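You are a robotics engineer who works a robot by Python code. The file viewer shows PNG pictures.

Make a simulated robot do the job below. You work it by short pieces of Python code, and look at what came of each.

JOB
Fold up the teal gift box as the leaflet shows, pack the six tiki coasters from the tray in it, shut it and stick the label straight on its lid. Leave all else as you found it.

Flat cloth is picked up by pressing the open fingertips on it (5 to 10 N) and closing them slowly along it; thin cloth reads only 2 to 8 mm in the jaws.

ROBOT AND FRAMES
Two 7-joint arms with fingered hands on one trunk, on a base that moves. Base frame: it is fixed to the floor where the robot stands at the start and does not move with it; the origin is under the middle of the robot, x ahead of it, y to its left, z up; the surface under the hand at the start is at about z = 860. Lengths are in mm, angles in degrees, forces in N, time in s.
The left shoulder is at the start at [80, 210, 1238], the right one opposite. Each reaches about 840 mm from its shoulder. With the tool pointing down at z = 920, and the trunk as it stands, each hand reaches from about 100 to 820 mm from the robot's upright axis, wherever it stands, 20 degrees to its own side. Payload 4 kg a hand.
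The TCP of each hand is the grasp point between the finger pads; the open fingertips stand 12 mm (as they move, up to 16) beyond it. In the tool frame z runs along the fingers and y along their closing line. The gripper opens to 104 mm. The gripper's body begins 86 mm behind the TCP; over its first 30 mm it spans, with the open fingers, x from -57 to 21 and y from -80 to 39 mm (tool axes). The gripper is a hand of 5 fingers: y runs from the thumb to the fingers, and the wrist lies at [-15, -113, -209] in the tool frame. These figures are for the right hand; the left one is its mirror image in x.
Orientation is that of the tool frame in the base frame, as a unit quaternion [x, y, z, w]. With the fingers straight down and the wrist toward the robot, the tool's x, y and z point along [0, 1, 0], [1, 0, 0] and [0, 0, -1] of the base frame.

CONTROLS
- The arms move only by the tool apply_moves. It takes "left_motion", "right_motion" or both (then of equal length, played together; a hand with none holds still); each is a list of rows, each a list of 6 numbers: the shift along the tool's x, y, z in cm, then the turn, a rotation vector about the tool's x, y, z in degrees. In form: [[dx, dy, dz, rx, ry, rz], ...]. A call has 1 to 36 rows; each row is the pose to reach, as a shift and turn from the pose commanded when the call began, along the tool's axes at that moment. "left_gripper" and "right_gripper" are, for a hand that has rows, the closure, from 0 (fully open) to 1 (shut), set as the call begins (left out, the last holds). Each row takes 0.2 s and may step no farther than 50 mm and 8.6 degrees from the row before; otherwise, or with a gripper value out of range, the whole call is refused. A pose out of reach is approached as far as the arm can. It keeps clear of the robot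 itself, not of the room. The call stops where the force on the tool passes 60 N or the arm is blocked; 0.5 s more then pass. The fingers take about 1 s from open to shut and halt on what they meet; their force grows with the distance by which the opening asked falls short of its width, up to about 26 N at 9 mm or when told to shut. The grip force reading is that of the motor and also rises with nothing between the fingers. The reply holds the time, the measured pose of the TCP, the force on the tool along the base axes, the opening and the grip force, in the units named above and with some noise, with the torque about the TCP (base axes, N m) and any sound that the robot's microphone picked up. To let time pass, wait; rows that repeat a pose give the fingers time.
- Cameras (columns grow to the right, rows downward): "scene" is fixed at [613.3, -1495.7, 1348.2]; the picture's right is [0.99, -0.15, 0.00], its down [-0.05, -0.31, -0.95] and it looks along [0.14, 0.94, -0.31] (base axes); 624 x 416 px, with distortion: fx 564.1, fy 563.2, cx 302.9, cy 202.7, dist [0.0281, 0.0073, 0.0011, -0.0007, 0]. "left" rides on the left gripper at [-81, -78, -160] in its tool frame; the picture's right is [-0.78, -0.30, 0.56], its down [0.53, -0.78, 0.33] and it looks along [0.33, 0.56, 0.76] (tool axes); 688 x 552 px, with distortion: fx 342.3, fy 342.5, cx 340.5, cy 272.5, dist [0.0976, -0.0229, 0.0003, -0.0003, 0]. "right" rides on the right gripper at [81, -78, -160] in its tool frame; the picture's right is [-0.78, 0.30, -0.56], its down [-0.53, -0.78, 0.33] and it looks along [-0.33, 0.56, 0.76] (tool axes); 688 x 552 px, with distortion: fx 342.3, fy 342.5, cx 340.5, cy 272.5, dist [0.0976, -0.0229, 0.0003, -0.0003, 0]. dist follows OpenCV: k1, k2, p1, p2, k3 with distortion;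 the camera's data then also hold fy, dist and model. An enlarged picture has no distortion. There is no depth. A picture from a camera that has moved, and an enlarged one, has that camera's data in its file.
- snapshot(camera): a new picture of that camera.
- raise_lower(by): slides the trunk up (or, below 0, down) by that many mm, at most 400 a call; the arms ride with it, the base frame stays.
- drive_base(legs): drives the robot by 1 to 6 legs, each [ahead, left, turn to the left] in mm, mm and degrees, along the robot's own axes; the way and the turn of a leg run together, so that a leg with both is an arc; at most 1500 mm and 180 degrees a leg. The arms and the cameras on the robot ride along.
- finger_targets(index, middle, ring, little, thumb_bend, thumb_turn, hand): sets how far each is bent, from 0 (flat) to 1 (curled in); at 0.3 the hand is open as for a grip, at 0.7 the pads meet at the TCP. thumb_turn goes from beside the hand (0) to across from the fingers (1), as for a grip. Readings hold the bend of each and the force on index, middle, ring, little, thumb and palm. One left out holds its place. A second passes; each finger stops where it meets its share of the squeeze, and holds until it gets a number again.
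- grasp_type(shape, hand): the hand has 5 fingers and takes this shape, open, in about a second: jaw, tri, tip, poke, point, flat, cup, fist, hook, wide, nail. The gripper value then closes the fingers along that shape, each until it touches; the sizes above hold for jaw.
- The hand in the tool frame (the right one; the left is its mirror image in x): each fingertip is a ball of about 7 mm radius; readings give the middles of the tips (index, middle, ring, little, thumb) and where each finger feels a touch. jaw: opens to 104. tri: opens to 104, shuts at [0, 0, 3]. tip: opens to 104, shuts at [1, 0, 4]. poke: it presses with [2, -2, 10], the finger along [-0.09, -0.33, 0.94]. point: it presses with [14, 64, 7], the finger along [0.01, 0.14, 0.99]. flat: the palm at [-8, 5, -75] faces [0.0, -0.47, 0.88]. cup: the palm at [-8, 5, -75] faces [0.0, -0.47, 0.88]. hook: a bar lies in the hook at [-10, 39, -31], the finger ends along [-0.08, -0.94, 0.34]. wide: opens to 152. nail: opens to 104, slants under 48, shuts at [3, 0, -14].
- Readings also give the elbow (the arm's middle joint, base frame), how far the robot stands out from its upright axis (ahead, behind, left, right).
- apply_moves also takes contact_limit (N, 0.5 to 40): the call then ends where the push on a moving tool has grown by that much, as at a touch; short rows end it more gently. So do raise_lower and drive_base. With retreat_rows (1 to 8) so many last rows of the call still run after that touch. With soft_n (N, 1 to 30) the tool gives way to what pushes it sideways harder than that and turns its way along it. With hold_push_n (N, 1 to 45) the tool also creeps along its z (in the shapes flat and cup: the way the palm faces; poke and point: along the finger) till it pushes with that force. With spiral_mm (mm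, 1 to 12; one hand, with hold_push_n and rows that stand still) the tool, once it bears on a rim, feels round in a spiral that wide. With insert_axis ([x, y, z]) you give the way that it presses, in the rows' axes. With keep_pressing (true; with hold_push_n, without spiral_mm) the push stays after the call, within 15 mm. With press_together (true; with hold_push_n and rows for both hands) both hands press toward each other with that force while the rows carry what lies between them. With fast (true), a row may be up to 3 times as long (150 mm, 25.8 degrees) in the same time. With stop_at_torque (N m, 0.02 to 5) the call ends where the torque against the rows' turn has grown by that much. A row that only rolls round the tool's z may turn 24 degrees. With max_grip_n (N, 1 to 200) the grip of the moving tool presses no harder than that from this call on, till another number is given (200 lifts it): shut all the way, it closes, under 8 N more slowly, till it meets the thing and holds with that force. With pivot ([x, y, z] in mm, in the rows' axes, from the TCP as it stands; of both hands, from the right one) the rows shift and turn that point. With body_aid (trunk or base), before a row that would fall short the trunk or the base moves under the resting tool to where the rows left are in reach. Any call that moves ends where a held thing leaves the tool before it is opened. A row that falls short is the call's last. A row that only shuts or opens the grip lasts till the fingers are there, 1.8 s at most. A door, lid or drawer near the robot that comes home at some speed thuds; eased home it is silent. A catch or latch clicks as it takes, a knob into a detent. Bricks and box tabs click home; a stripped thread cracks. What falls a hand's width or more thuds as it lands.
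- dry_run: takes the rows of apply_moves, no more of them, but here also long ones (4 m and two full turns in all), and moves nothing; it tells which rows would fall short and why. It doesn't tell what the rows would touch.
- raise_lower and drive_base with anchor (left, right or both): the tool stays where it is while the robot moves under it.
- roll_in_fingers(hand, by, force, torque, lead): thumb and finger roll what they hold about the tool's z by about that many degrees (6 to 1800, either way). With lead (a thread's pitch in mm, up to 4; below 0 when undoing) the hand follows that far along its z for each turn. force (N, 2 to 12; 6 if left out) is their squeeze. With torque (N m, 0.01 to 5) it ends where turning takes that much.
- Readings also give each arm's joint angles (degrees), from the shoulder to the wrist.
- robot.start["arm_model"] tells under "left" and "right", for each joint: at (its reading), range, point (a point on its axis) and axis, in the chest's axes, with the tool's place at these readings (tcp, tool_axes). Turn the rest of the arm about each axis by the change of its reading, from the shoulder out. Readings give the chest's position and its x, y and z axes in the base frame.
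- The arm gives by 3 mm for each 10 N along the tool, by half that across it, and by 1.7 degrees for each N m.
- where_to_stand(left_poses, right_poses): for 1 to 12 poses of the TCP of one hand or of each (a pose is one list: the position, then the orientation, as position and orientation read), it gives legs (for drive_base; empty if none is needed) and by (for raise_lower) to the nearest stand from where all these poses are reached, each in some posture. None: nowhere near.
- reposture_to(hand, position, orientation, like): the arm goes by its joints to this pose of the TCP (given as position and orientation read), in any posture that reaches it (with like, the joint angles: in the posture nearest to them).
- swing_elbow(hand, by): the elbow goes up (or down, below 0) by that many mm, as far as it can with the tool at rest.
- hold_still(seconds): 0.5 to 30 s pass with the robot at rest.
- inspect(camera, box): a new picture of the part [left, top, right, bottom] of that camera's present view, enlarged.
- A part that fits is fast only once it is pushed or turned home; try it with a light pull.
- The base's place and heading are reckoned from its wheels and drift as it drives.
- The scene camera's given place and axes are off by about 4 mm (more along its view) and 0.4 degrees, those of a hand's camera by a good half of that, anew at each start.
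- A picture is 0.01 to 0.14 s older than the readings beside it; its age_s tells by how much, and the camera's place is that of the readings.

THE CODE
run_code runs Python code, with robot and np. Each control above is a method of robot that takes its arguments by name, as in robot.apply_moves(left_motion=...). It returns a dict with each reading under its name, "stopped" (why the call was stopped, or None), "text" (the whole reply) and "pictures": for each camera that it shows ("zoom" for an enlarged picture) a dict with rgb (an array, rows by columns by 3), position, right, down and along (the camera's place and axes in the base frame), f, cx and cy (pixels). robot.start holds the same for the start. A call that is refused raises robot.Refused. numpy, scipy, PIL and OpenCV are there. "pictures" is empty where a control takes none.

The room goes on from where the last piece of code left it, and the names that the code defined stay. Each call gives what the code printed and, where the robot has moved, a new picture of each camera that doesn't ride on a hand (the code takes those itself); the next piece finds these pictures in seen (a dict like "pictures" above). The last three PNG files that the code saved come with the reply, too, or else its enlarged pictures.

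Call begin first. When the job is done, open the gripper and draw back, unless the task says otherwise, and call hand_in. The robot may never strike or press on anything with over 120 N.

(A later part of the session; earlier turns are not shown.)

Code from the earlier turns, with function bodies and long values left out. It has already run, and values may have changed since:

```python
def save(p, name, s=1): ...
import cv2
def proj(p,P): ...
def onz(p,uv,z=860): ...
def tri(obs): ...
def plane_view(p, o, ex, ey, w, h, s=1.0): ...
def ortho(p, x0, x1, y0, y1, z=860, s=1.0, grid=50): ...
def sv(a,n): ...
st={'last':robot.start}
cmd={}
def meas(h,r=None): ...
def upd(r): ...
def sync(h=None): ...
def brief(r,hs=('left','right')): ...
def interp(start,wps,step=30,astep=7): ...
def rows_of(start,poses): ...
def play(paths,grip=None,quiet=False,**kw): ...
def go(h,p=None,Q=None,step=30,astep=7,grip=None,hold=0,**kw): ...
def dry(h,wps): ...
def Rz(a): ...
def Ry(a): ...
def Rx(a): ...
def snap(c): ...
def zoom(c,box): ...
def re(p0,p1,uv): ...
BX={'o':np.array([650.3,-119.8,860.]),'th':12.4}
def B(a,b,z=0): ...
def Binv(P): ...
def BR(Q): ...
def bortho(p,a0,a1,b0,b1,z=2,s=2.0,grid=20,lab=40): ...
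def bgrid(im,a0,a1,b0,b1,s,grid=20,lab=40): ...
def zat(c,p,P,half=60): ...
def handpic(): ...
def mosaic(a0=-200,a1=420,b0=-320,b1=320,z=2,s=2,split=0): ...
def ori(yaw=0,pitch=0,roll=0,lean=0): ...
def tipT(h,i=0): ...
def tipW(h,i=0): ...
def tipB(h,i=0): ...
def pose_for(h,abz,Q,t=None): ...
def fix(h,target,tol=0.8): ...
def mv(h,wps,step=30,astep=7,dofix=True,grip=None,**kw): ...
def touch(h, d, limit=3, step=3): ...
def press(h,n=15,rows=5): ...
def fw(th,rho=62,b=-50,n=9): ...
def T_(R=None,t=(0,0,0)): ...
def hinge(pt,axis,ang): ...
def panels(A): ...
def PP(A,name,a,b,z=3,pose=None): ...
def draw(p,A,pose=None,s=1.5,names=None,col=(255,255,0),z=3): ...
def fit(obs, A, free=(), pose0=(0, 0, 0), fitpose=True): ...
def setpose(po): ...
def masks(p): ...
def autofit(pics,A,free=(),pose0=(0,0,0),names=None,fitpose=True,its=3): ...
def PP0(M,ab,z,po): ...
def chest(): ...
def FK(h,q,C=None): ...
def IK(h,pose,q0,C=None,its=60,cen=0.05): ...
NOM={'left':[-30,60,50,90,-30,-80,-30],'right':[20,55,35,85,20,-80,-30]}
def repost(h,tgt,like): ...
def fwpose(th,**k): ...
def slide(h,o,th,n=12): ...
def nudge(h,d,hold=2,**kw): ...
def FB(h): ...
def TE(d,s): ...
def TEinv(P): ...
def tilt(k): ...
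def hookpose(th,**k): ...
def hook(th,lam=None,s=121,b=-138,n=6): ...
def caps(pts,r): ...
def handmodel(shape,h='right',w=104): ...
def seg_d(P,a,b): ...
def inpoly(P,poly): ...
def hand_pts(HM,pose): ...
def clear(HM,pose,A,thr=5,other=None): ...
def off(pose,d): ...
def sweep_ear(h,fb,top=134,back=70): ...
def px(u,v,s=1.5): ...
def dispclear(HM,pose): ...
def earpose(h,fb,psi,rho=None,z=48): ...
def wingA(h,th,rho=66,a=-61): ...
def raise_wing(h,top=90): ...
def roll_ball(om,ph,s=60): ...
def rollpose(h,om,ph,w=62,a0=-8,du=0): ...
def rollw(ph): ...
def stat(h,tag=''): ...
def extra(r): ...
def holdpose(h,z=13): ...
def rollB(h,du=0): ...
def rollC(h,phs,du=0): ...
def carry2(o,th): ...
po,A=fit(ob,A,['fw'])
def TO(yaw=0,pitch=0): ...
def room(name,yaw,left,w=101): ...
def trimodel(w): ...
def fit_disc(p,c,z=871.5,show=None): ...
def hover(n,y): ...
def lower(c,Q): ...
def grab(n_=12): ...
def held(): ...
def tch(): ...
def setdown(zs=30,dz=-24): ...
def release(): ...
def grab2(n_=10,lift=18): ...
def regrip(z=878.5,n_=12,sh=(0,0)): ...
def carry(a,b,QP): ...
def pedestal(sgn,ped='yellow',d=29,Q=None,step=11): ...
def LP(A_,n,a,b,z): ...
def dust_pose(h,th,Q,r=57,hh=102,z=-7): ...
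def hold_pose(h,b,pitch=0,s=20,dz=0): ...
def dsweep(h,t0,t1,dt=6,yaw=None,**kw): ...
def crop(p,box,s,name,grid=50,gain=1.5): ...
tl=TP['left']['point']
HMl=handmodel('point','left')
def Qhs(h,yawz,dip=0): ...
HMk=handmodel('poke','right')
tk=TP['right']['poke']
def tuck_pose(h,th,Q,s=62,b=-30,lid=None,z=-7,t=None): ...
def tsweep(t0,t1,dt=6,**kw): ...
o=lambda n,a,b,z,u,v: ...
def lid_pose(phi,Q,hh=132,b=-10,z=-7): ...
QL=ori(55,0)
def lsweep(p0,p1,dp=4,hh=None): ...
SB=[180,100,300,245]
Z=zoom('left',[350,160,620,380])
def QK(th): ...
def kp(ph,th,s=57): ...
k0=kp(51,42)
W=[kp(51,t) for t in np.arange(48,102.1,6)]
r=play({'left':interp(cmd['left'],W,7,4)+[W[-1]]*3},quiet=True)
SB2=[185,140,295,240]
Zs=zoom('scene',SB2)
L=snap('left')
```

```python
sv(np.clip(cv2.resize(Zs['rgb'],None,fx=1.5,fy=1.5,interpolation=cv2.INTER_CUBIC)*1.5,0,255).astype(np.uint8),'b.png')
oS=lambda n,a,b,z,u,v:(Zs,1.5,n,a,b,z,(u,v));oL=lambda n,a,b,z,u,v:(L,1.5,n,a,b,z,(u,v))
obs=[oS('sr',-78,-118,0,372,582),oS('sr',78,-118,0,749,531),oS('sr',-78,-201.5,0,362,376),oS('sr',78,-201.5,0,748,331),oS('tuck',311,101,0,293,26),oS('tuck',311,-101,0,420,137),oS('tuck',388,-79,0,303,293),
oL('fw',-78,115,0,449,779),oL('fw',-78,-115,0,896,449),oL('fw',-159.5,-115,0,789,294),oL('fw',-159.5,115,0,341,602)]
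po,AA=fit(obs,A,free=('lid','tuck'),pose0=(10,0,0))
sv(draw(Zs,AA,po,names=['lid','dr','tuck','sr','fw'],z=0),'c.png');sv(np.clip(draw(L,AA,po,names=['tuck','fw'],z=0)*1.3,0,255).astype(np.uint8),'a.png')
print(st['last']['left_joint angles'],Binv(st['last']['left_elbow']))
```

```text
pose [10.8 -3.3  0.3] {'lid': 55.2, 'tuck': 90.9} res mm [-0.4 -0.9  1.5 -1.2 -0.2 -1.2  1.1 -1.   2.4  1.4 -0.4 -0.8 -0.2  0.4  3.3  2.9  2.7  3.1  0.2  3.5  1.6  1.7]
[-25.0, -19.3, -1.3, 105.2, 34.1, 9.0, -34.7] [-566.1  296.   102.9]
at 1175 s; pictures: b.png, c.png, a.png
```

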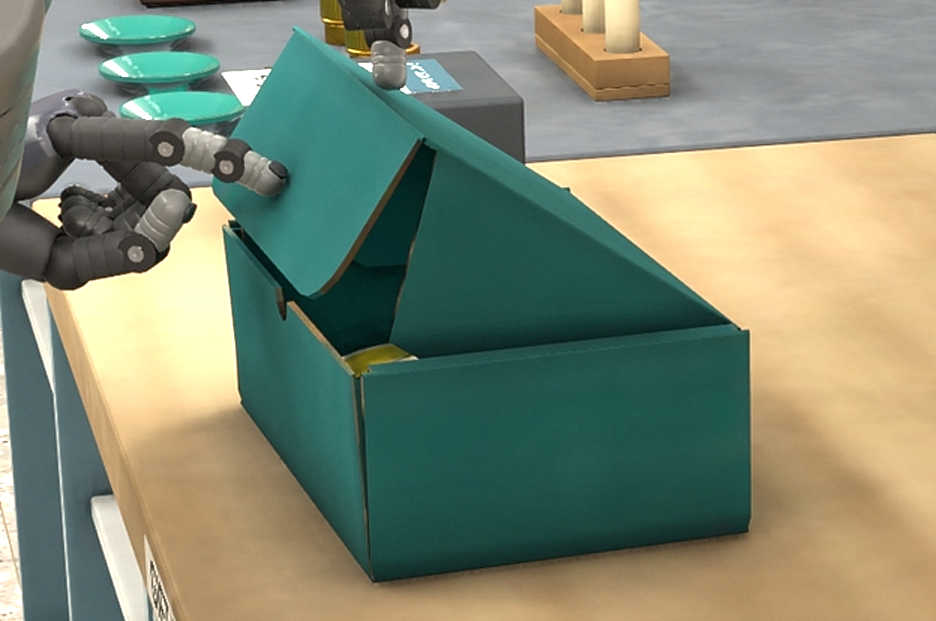

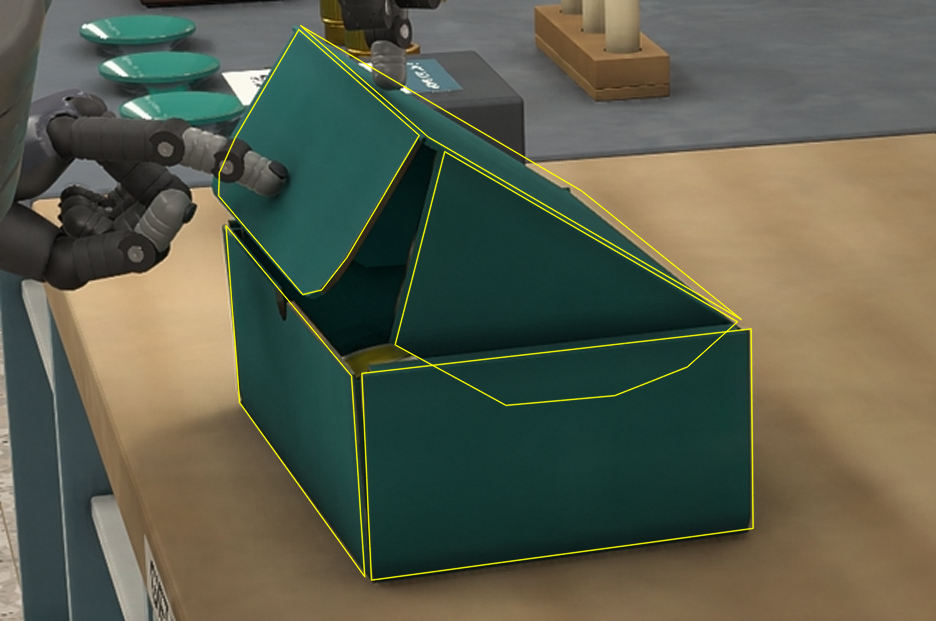

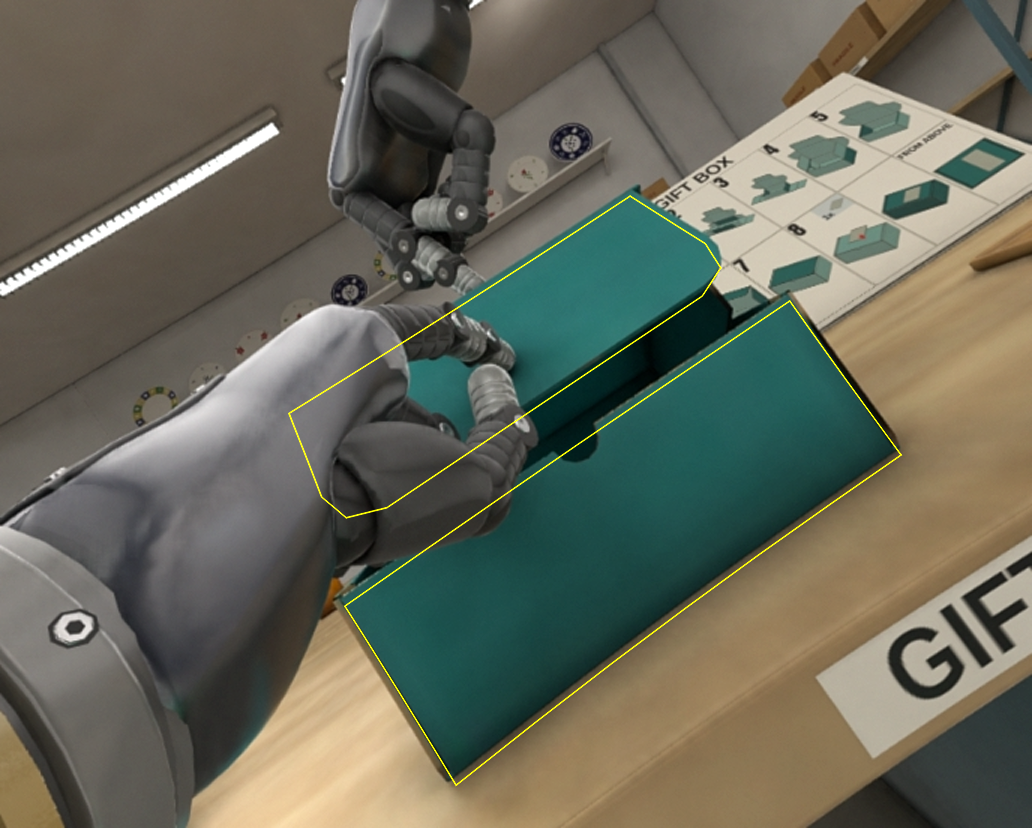

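```python
setpose(po);A.update(lid=AA['lid'],tuck=AA['tuck'])
print('left tip',tipB('left'),'model',LP(A,'tuck',311+54,4,-7))
print(clear(HMk,lid_pose(55,QL,56,b=0),A,8),clear(HMk,lid_pose(65,QL,56,b=0),{**A,'lid':65},8))
p,Q=cmd['right']
mv('right',[(p+[0,0,8],Q),lid_pose(55.2,QL,56,b=0,z=-20)],step=15)
nrm=panels(A)['lid'][0][:3,2]
r=touch('right',nrm*18,1.2,step=1.5);print(FB('right'),r['right_finger forces'],FB('left'),r['left_finger forces'])
print('model contact',LP(A,'lid',160.5+56,0,-7))
```

```text
BX {'o': array([666.6, -93. , 860. ]), 'th': np.float64(12.847408337079905)}
left tip [-84.3   5.8 130.8] model [-83.3   4.  129.2]
['tip-lid -0'] ['tip-lid -0']
right tip [ 43.8  -2.  132.3] F [ 0.5 -0.6 -0.2] J [ 12.8  69.2 -58.6  59.4  69.6 -69.2 -23.4] elbow [-244.8 -271.4  264. ]
R p [703.4 -87.1 984.1] cmd-p [0. 0. 0.] dR 0.0 F [ 1.   0.2 -0.4] w 0.2 ff [0.3 0.  0.  0.  0.  0.1]
STOPPED: stopped in row 12 (right hand): the force on the tool changed by as much as was asked; the commanded pose now lies on the row's line, as far along as the tool got
  >> right joints allow a turn about the tool's z of: [140.0, -50.0] | stopped in row 12 (right hand): the force on the tool changed by as much as was asked; the commanded pose now lies on the row's line, as far along as the tool got
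right touch tip [ 34.2  -1.9 122.1]
[ 1.  -0.  -0.4] [0.3, 0.0, 0.0, 0.0, 0.0, 0.1] [-1.   0.1  1.3] [1.9, 0.0, 0.1, 0.0, 0.1, 0.1]
model contact [ 36.4   0.  122.8]
at 1183 s; pictures: scene
```

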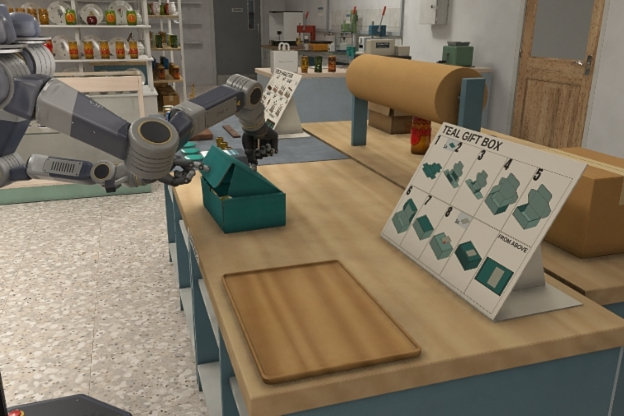

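```python
def Lp(ph,th,s): return LP({**A,'lid':ph,'tuck':th},'tuck',311+s,4,-7)
def Rp(ph,hh=56): return LP({**A,'lid':ph},'lid',160.5+hh,0,-7)
def both(dl,dr,n=8,hold=3):
    P={}
    for h,d in(('left',dl),('right',dr)):
        p,Q=cmd[h];w=Rz(BX['th']).apply(d)
        P[h]=[(p+w*t,Q) for t in np.linspace(0,1,n+1)[1:]];P[h]+=[P[h][-1]]*hold
    r=play(P,quiet=True)
    print('L',tipB('left'),FB('left'),r['left_finger forces'],'R',tipB('right'),FB('right'),r['right_finger forces'],r['stopped'],extra(r),'short' in r['text'])
dl=Lp(57.5,102.5,52)-Lp(55.2,90.9,54);dr=Rp(59)-Rp(55.2);print(dl,dr)
both(dl,dr)
A.update(lid=57.5,tuck=102)
SB3=[192,152,262,222]
def look2():
    global Zs,L
    Zs=zoom('scene',SB2);im=np.clip(draw(Zs,A,names=['tuck','sr','fw'],z=0)*1.4,0,255).astype(np.uint8);sv(im,'b.png')
    Z=zoom('left',[300,110,620,400]);sv(np.clip(Z['rgb']*1.5,0,255).astype(np.uint8),'a.png')
    Z=zoom('scene',[194,168,234,208]);sv(np.clip(Z['rgb']*1.8,0,255).astype(np.uint8),'c.png')
look2()
```

```text
[  8.1  -0.  -10.9] [-2.5  0.  -2.8]
L [-77.1   6.  121.2] [-3.5  0.1  1.2] [3.4, 0.0, 0.1, 0.0, 0.1, 0.1] R [ 34.2  -0.1 119.8] [2.4 1.3 2.7] [3.0, 0.1, 0.0, 0.0, 0.0, 0.1] None [] False
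at 1185 s; pictures: scene, b.png, a.png, c.png
```

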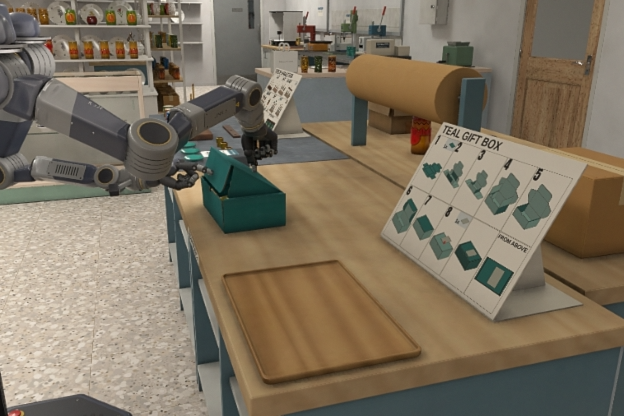

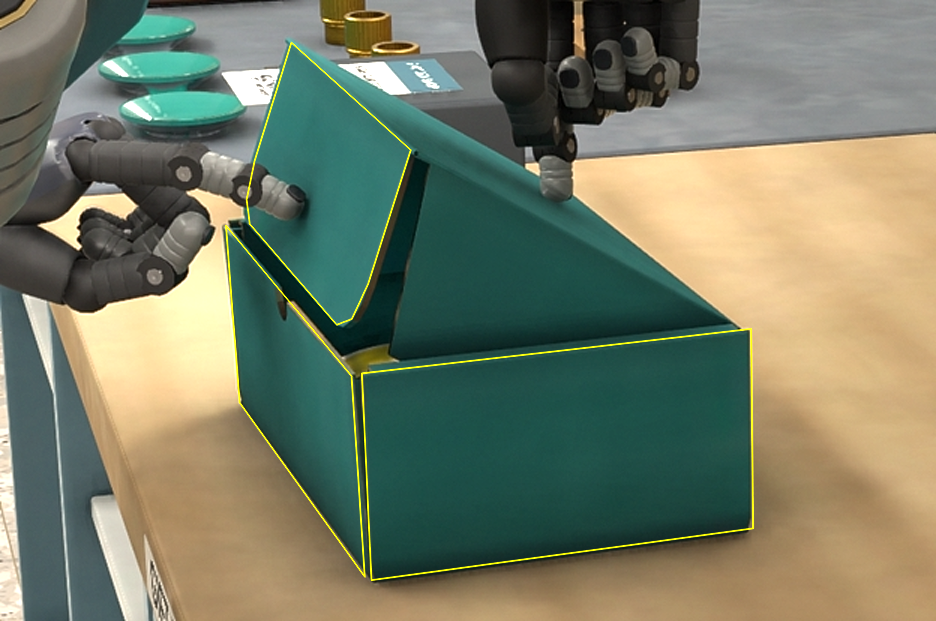

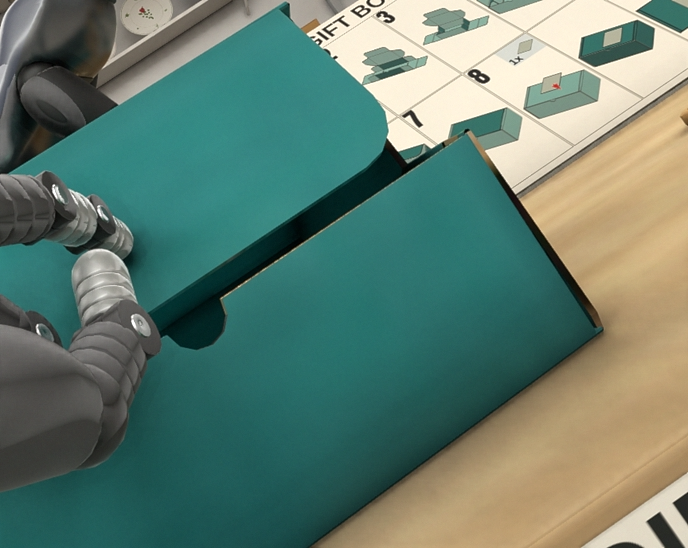

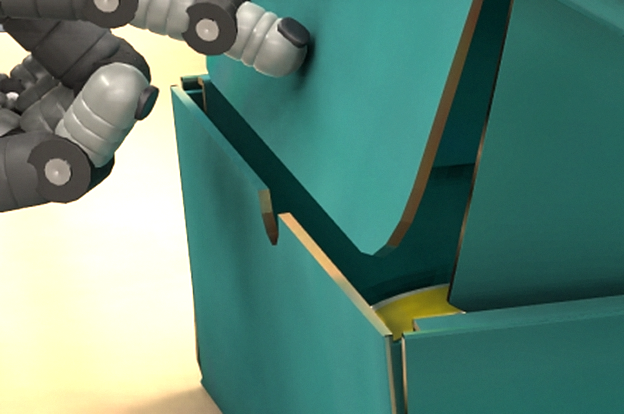

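```python
both(Lp(60,103.7,52)-Lp(57.5,102,52),Rp(61.7)-Rp(59),n=5)
A.update(lid=60,tuck=103.7);look2()
```

```text
L [-76.8   7.4 111.9] [-2.8 -0.8  0.1] [3.0, 0.0, 0.1, 0.0, 0.0, 0.1] R [ 32.2  -1.2 117.3] [2.3 0.4 3.6] [3.3, 0.1, 0.1, 0.1, 0.0, 0.1] None [] False
at 1187 s; pictures: scene, b.png, a.png, c.png
```

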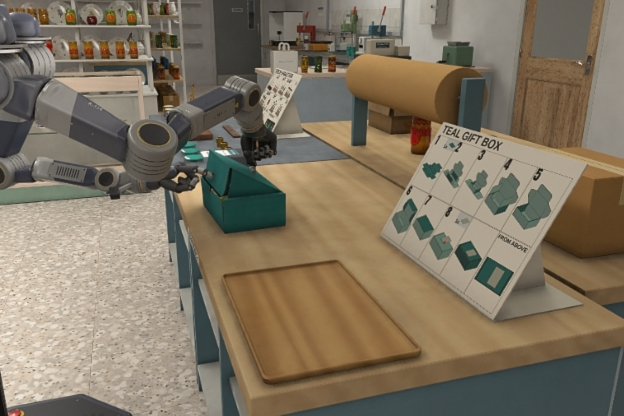

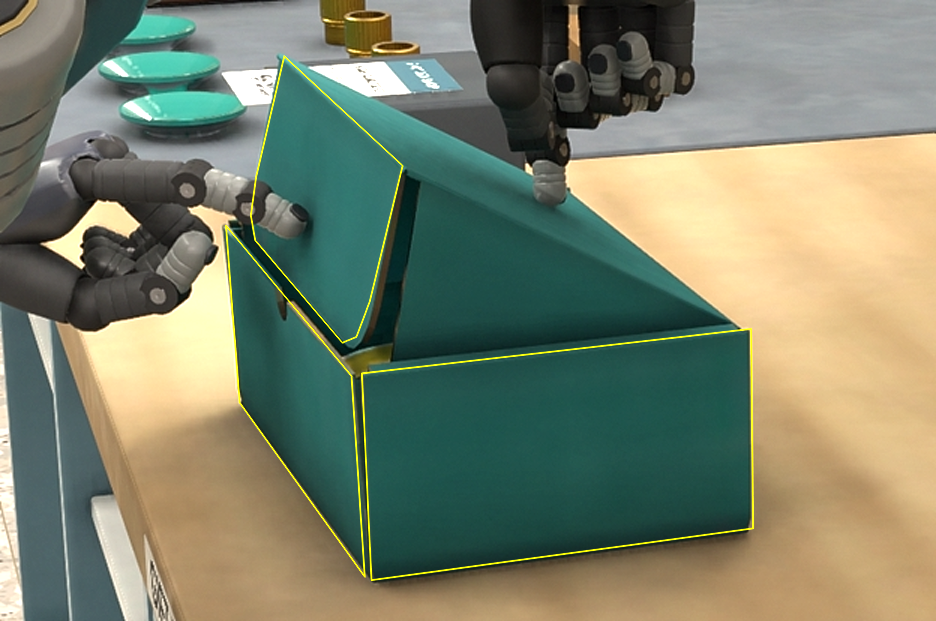

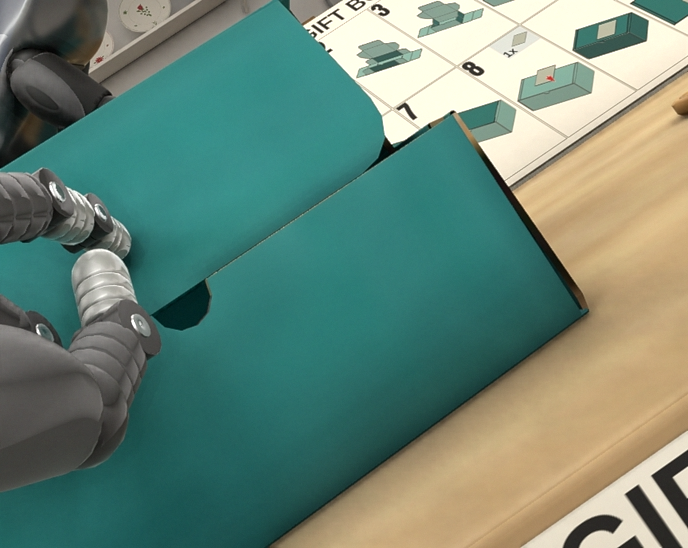

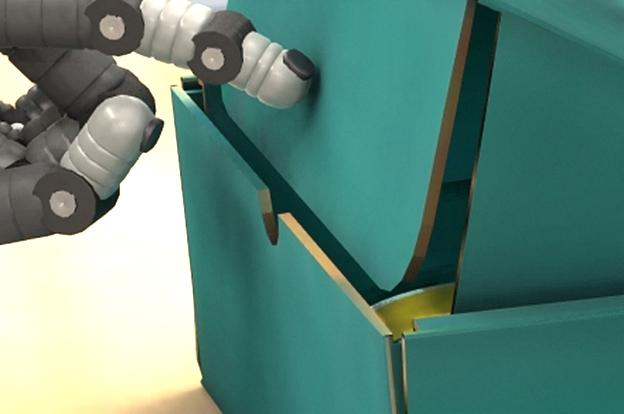

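```python
both(Lp(65.5,102.3,48)-Lp(60,103.7,52),Rp(67.5)-Rp(61.7),n=7)
A.update(lid=66,tuck=102.5)
Z=zoom('scene',[194,168,234,208]);sv(np.clip(Z['rgb']*1.8,0,255).astype(np.uint8),'d.png')
both(np.array([-22,0,4.]),Rp(68.5)-Rp(67.5),n=6)
look2()
```

```text
L [-80.1   6.9 102. ] [-3.5 -0.4 -0.5] [3.0, 0.0, 0.0, 0.1, 0.0, 0.1] R [ 31.8  -0.2 113.5] [ 0.8 -2.8  5.8] [6.3, 0.1, 0.0, 0.0, 0.0, 0.1] None [] False
L [-99.8   7.5 106.7] [-0.  -0.1  0.5] [0.0, 0.0, 0.0, 0.1, 0.0, 0.0] R [ 31.5   0.  112.8] [ 1.9 -1.8  5.2] [5.4, 0.0, 0.1, 0.0, 0.0, 0.0] None [] False
at 1192 s; pictures: scene, b.png, a.png, c.png
```

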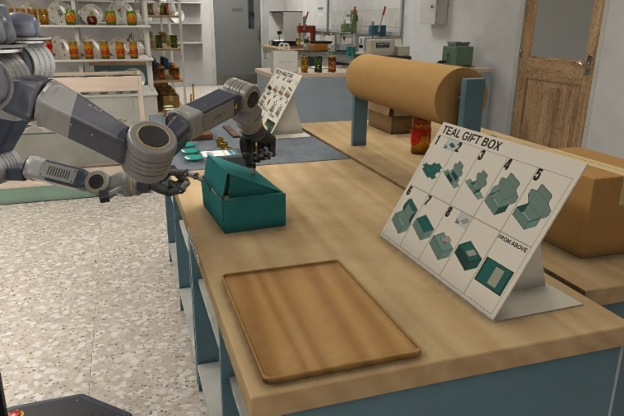

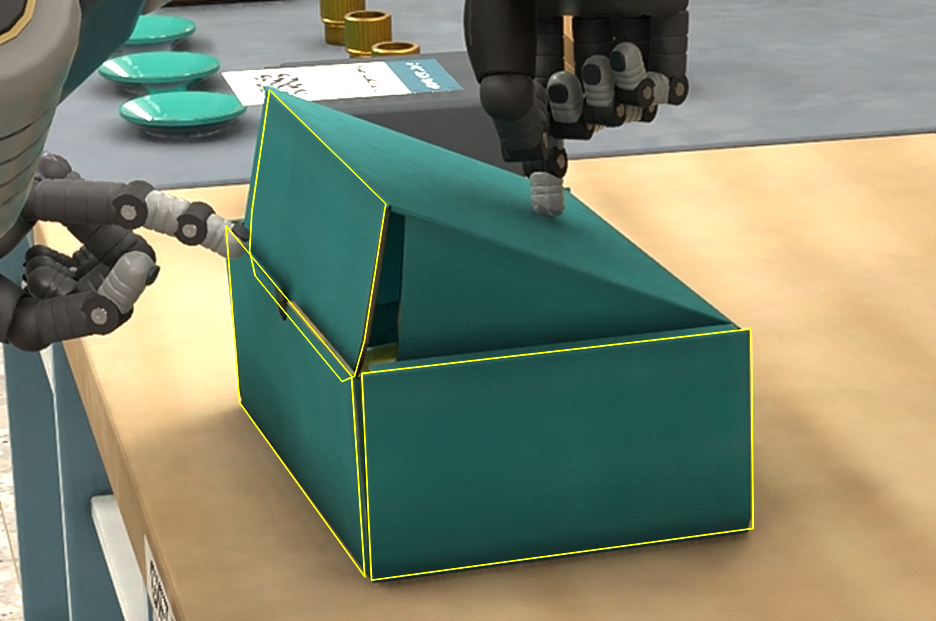

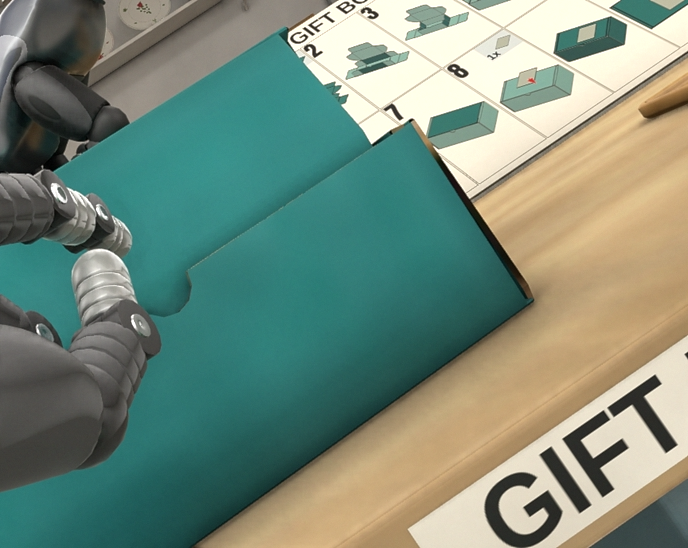

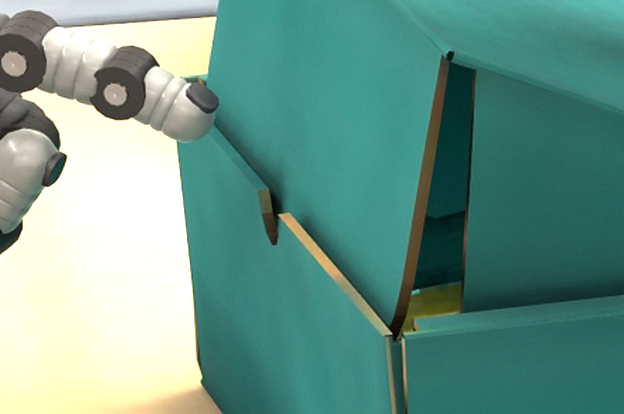

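```python
def close_to(ph0,ph1,h0,h1,n=10,extra_=0):
    p,Q=cmd['right'];b0=Rp(ph0,h0)
    W=[(p+Rz(BX['th']).apply(Rp(ph0+(ph1-ph0)*t,h0+(h1-h0)*t)-b0+[0,0,extra_*t]),Q) for t in np.linspace(0,1,n+1)[1:]]
    r=play({'right':W+[W[-1]]*2},quiet=True,contact_limit=12)
    print('R',tipB('right'),'model',Rp(ph1,h1),FB('right'),r['right_finger forces'],r['stopped'],extra(r))
close_to(66.5,80,57,95,n=14,extra_=1.5)
A.update(lid=80,tuck=95);look2()
```

```text
R [-13.4   2.6 104.3] model [-14.5   0.  108.5] [-0.1  0.2  0.3] [1.0, 0.0, 0.0, 0.1, 0.1, 0.0] None []
at 1195 s; pictures: scene, b.png, a.png, c.png
```

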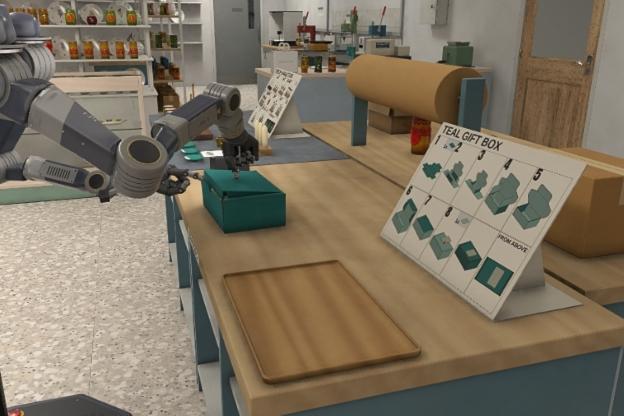

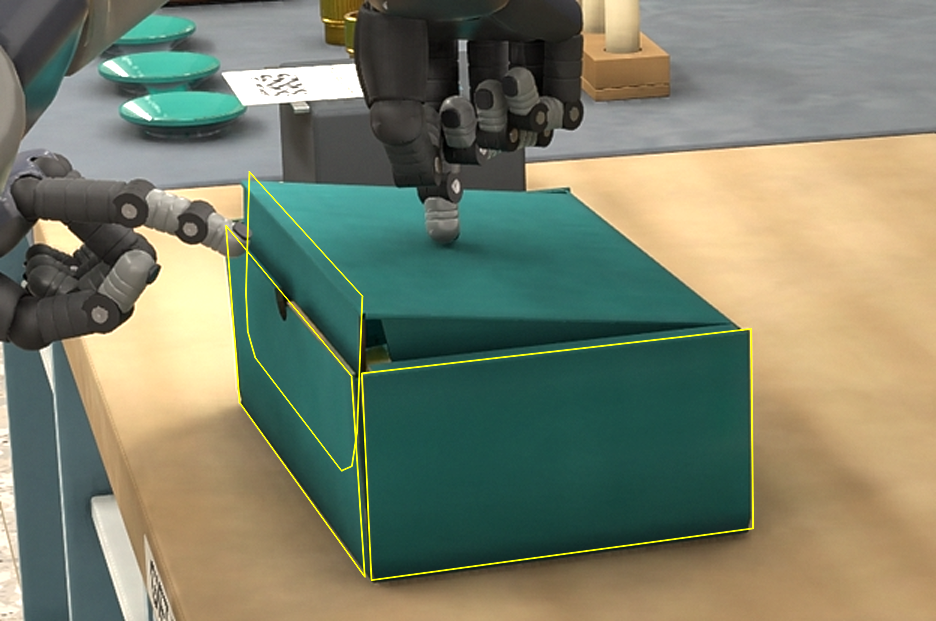

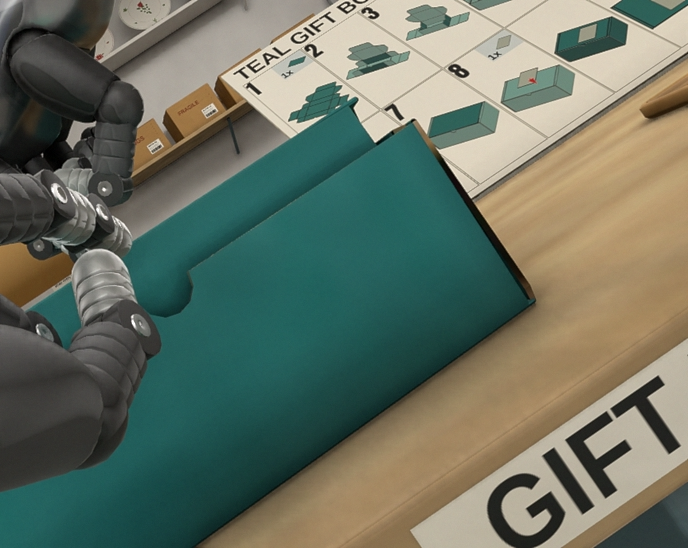

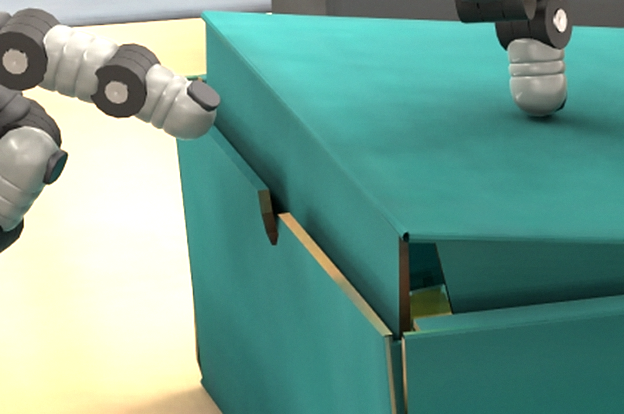

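```python
p,Q=cmd['right']
t=pose_for('right',(-50,0,104),QL,tk)
r=go('right',t[0],t[1],step=5,hold=2,quiet=True);print(tipB('right'),FB('right'),r['right_finger forces'])
r=touch('right',[0,0,-15],8,step=1.5);print(FB('right'),r['right_finger forces'],r['stopped'],extra(r))
A.update(lid=90,tuck=89);look2()
```

```text
[-53.   -1.1 103.6] [-0.1  0.2  1. ] [0.5, 0.1, 0.0, 0.1, 0.0, 0.0]
right touch tip [-50.1   2.2  88.6]
[0.6 0.1 1.5] [1.6, 0.0, 0.0, 0.0, 0.1, 0.1] None []
at 1199 s; pictures: scene, b.png, a.png, c.png
```

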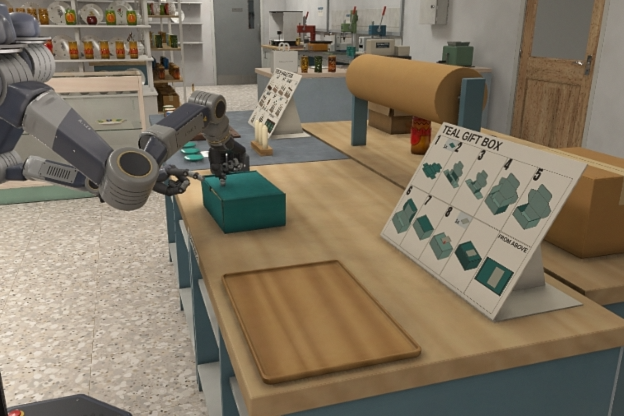

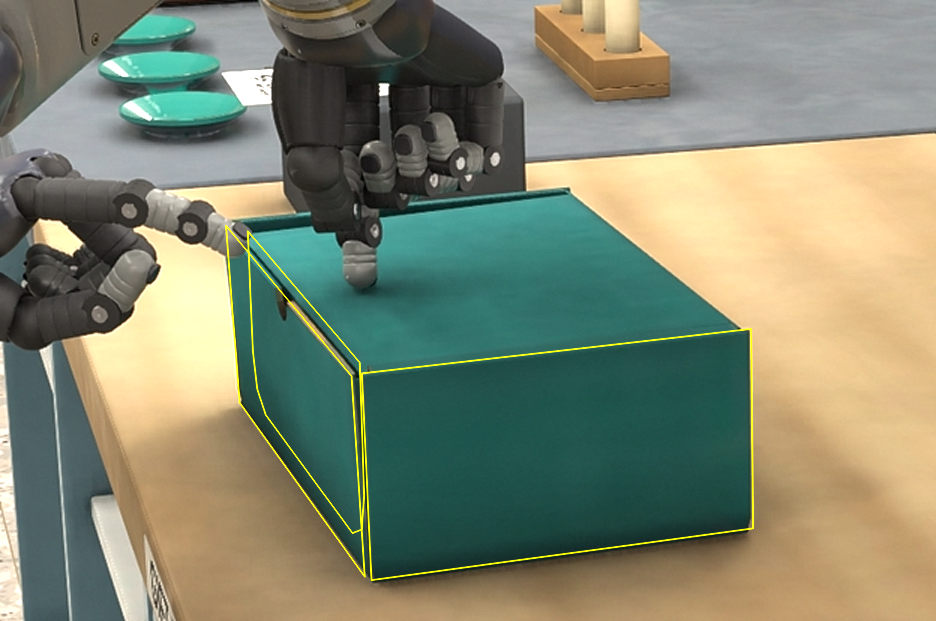

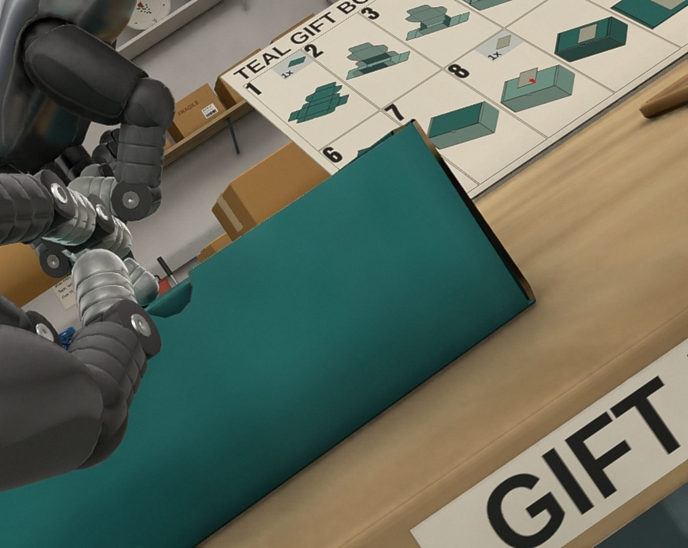

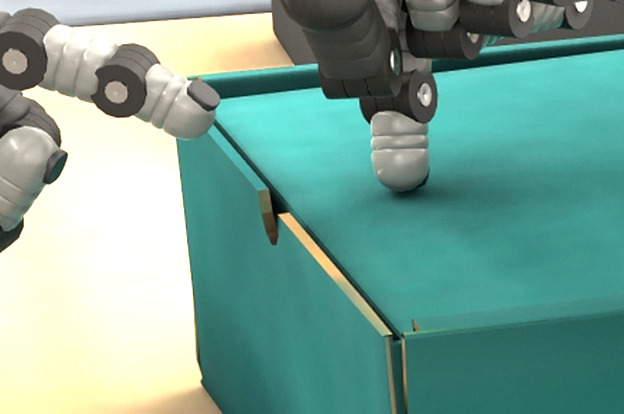

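```python
r=nudge('right',[0,0,40],step=3,hold=2);print(tipB('right'),extra(r))
Z1=zoom('scene',[194,168,234,208])
r=upd(robot.hold_still(seconds=10));print(extra(r))
look2();sv(np.clip(Z1['rgb']*1.8,0,255).astype(np.uint8),'a.png')
```

```text
[-49.2   2.7 127.2] []
[]
at 1213 s; pictures: scene, b.png, c.png, a.png
```

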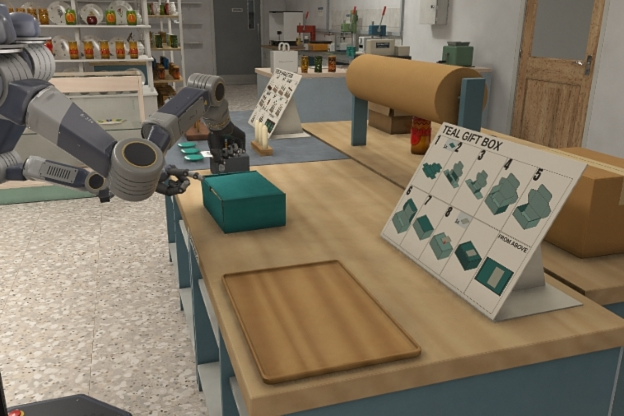

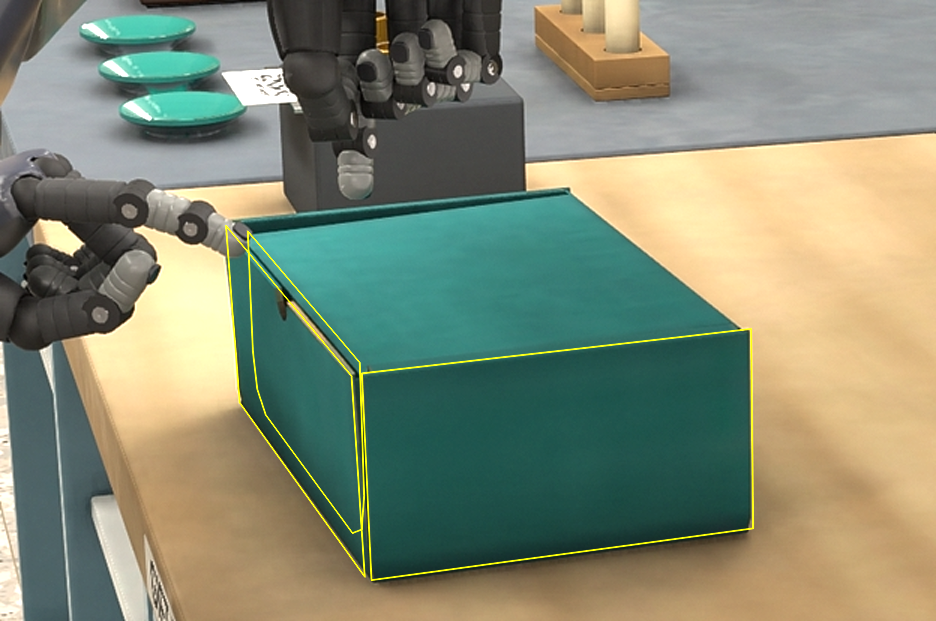

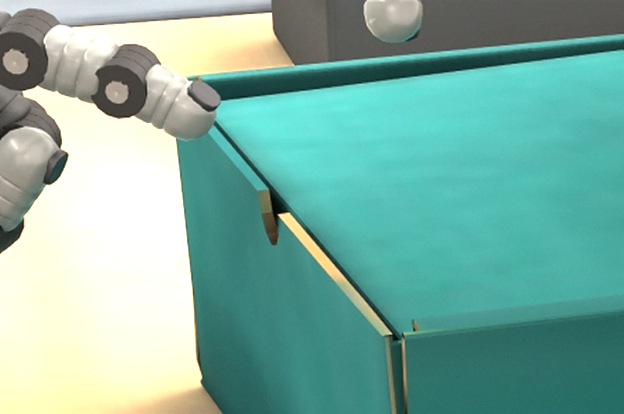

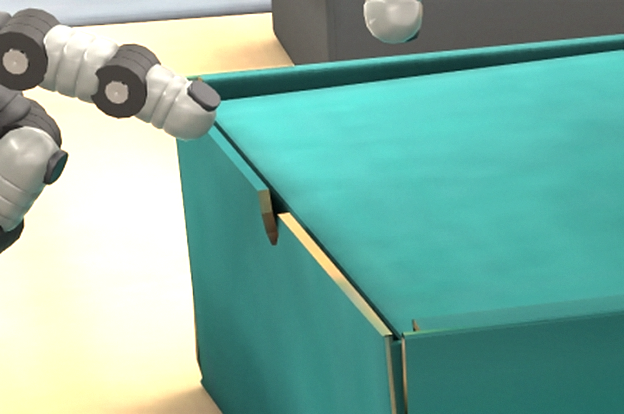

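```python
A.update(lid=91.3,tuck=88)
print(NOM if not callable(NOM) else '')
p,Q=cmd['right'];mv('right',[(p+[0,0,70],Q),(B(-90,-200,220),ori(45,15))],dofix=False)
p,Q=cmd['left']
W=[(p+Rz(BX['th']).apply([-10,60,50]),Q),pose_for('left',(-90,200,210),ori(-25,40),tl)]
print(dry('left',W)[:250].split('\n')[0])
save(zoom('scene',[195,140,255,180]),'a.png')
```

```text
{'left': [-30, 60, 50, 90, -30, -80, -30], 'right': [20, 55, 35, 85, 20, -80, -30]}
right tip [ -90.2 -195.2  216. ] F [ 0.3  0.9 -0.6] J [ 58.1  53.9 -49.7 102.6  77.8 -83.4 -23.9] elbow [-406.5 -388.4  193.7]
every row is in reach
at 1215 s; pictures: scene, a.png
```

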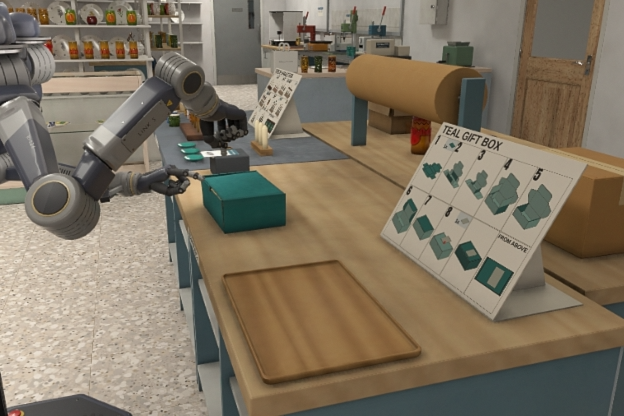

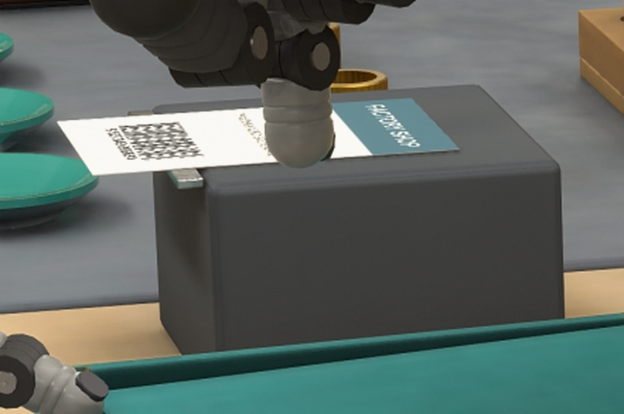

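```python
mv('left',W,dofix=False)
r=upd(robot.grasp_type(shape='jaw',hand='left'));sync('left')
print(np.round(TEinv(meas('left')[0]),1))
V1=(TE(95,420)+[0,0,0],TO(0,25));V1=(np.r_[V1[0][:2],1030],V1[1])
print(dry('left',[V1])[:300].split('\n')[0])
mv('left',[V1],grip=0.3)
L1=snap('left');save(L1,'a.png')
Zs=zoom('scene',[195,140,255,180]);save(Zs,'b.png')
```

```text
left tip [-88.8 196.4 209.7] F [-0.5  0.1  0. ] J [-61.8 -53.7  64.2 130.   56.1 -19.5  -9.6] elbow [-593.8  463.   209.8]
[ -0.1 215.  168.3]
every row is in reach
left tip [ 23.  418.5 185.5] F [ 0.2 -0.3 -0.7] J [-87.6 -54.7 105.7 101.9  58.4 -47.5  -2.3] elbow [-488.1  488.8  201.5]
at 1222 s; pictures: scene, a.png, b.png
```

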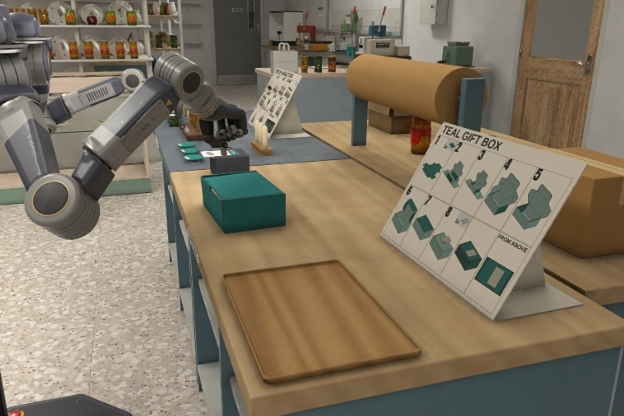

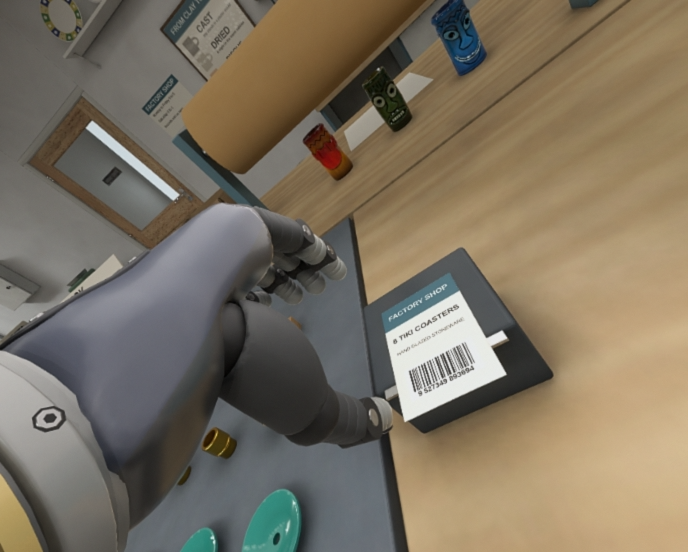

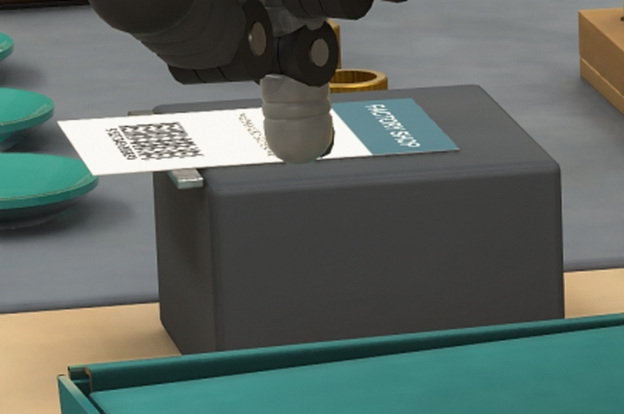

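```python
Z1=zoom('left',[340,240,580,440]);save(Z1,'a.png',1.5)
mv('left',[(np.r_[TE(150,490)[:2],1050],TO(-20,5))])
L2=snap('left');q=proj(L2,np.r_[TE(155,408)[:2],930])[0];print(q)
Z2=zoom('left',[int(q[0]-120),int(q[1]-100),int(q[0]+120),int(q[1]+100)]);save(Z2,'b.png',1.5)
```

```text
L p [ 583.4  373.4 1044.5] cmd-p [0. 0. 0.] dR 0.0 F [ 0.9  0.1 -0.1] w 72.0 ff [0.  0.1 0.  0.  0.1 0. ]
  >> left hand out of reach, approached as far as the arm can: row 3 (row 3: joint 1, 2 at its end (1 is at the shoulder); short by 6.0 mm and 2.0 degrees) | left joints allow a turn about the tool's z of: [0.0, -40.0]
left tip [ 62.6 454.2 190. ] F [ 0.9 -0.1 -0.1] J [-106.2  -66.7  121.7   73.6   77.6  -66.8  -27.8] elbow [-400.7  505.8  256.1]
[478.3 318.2]
at 1223 s; pictures: scene, a.png, b.png
```

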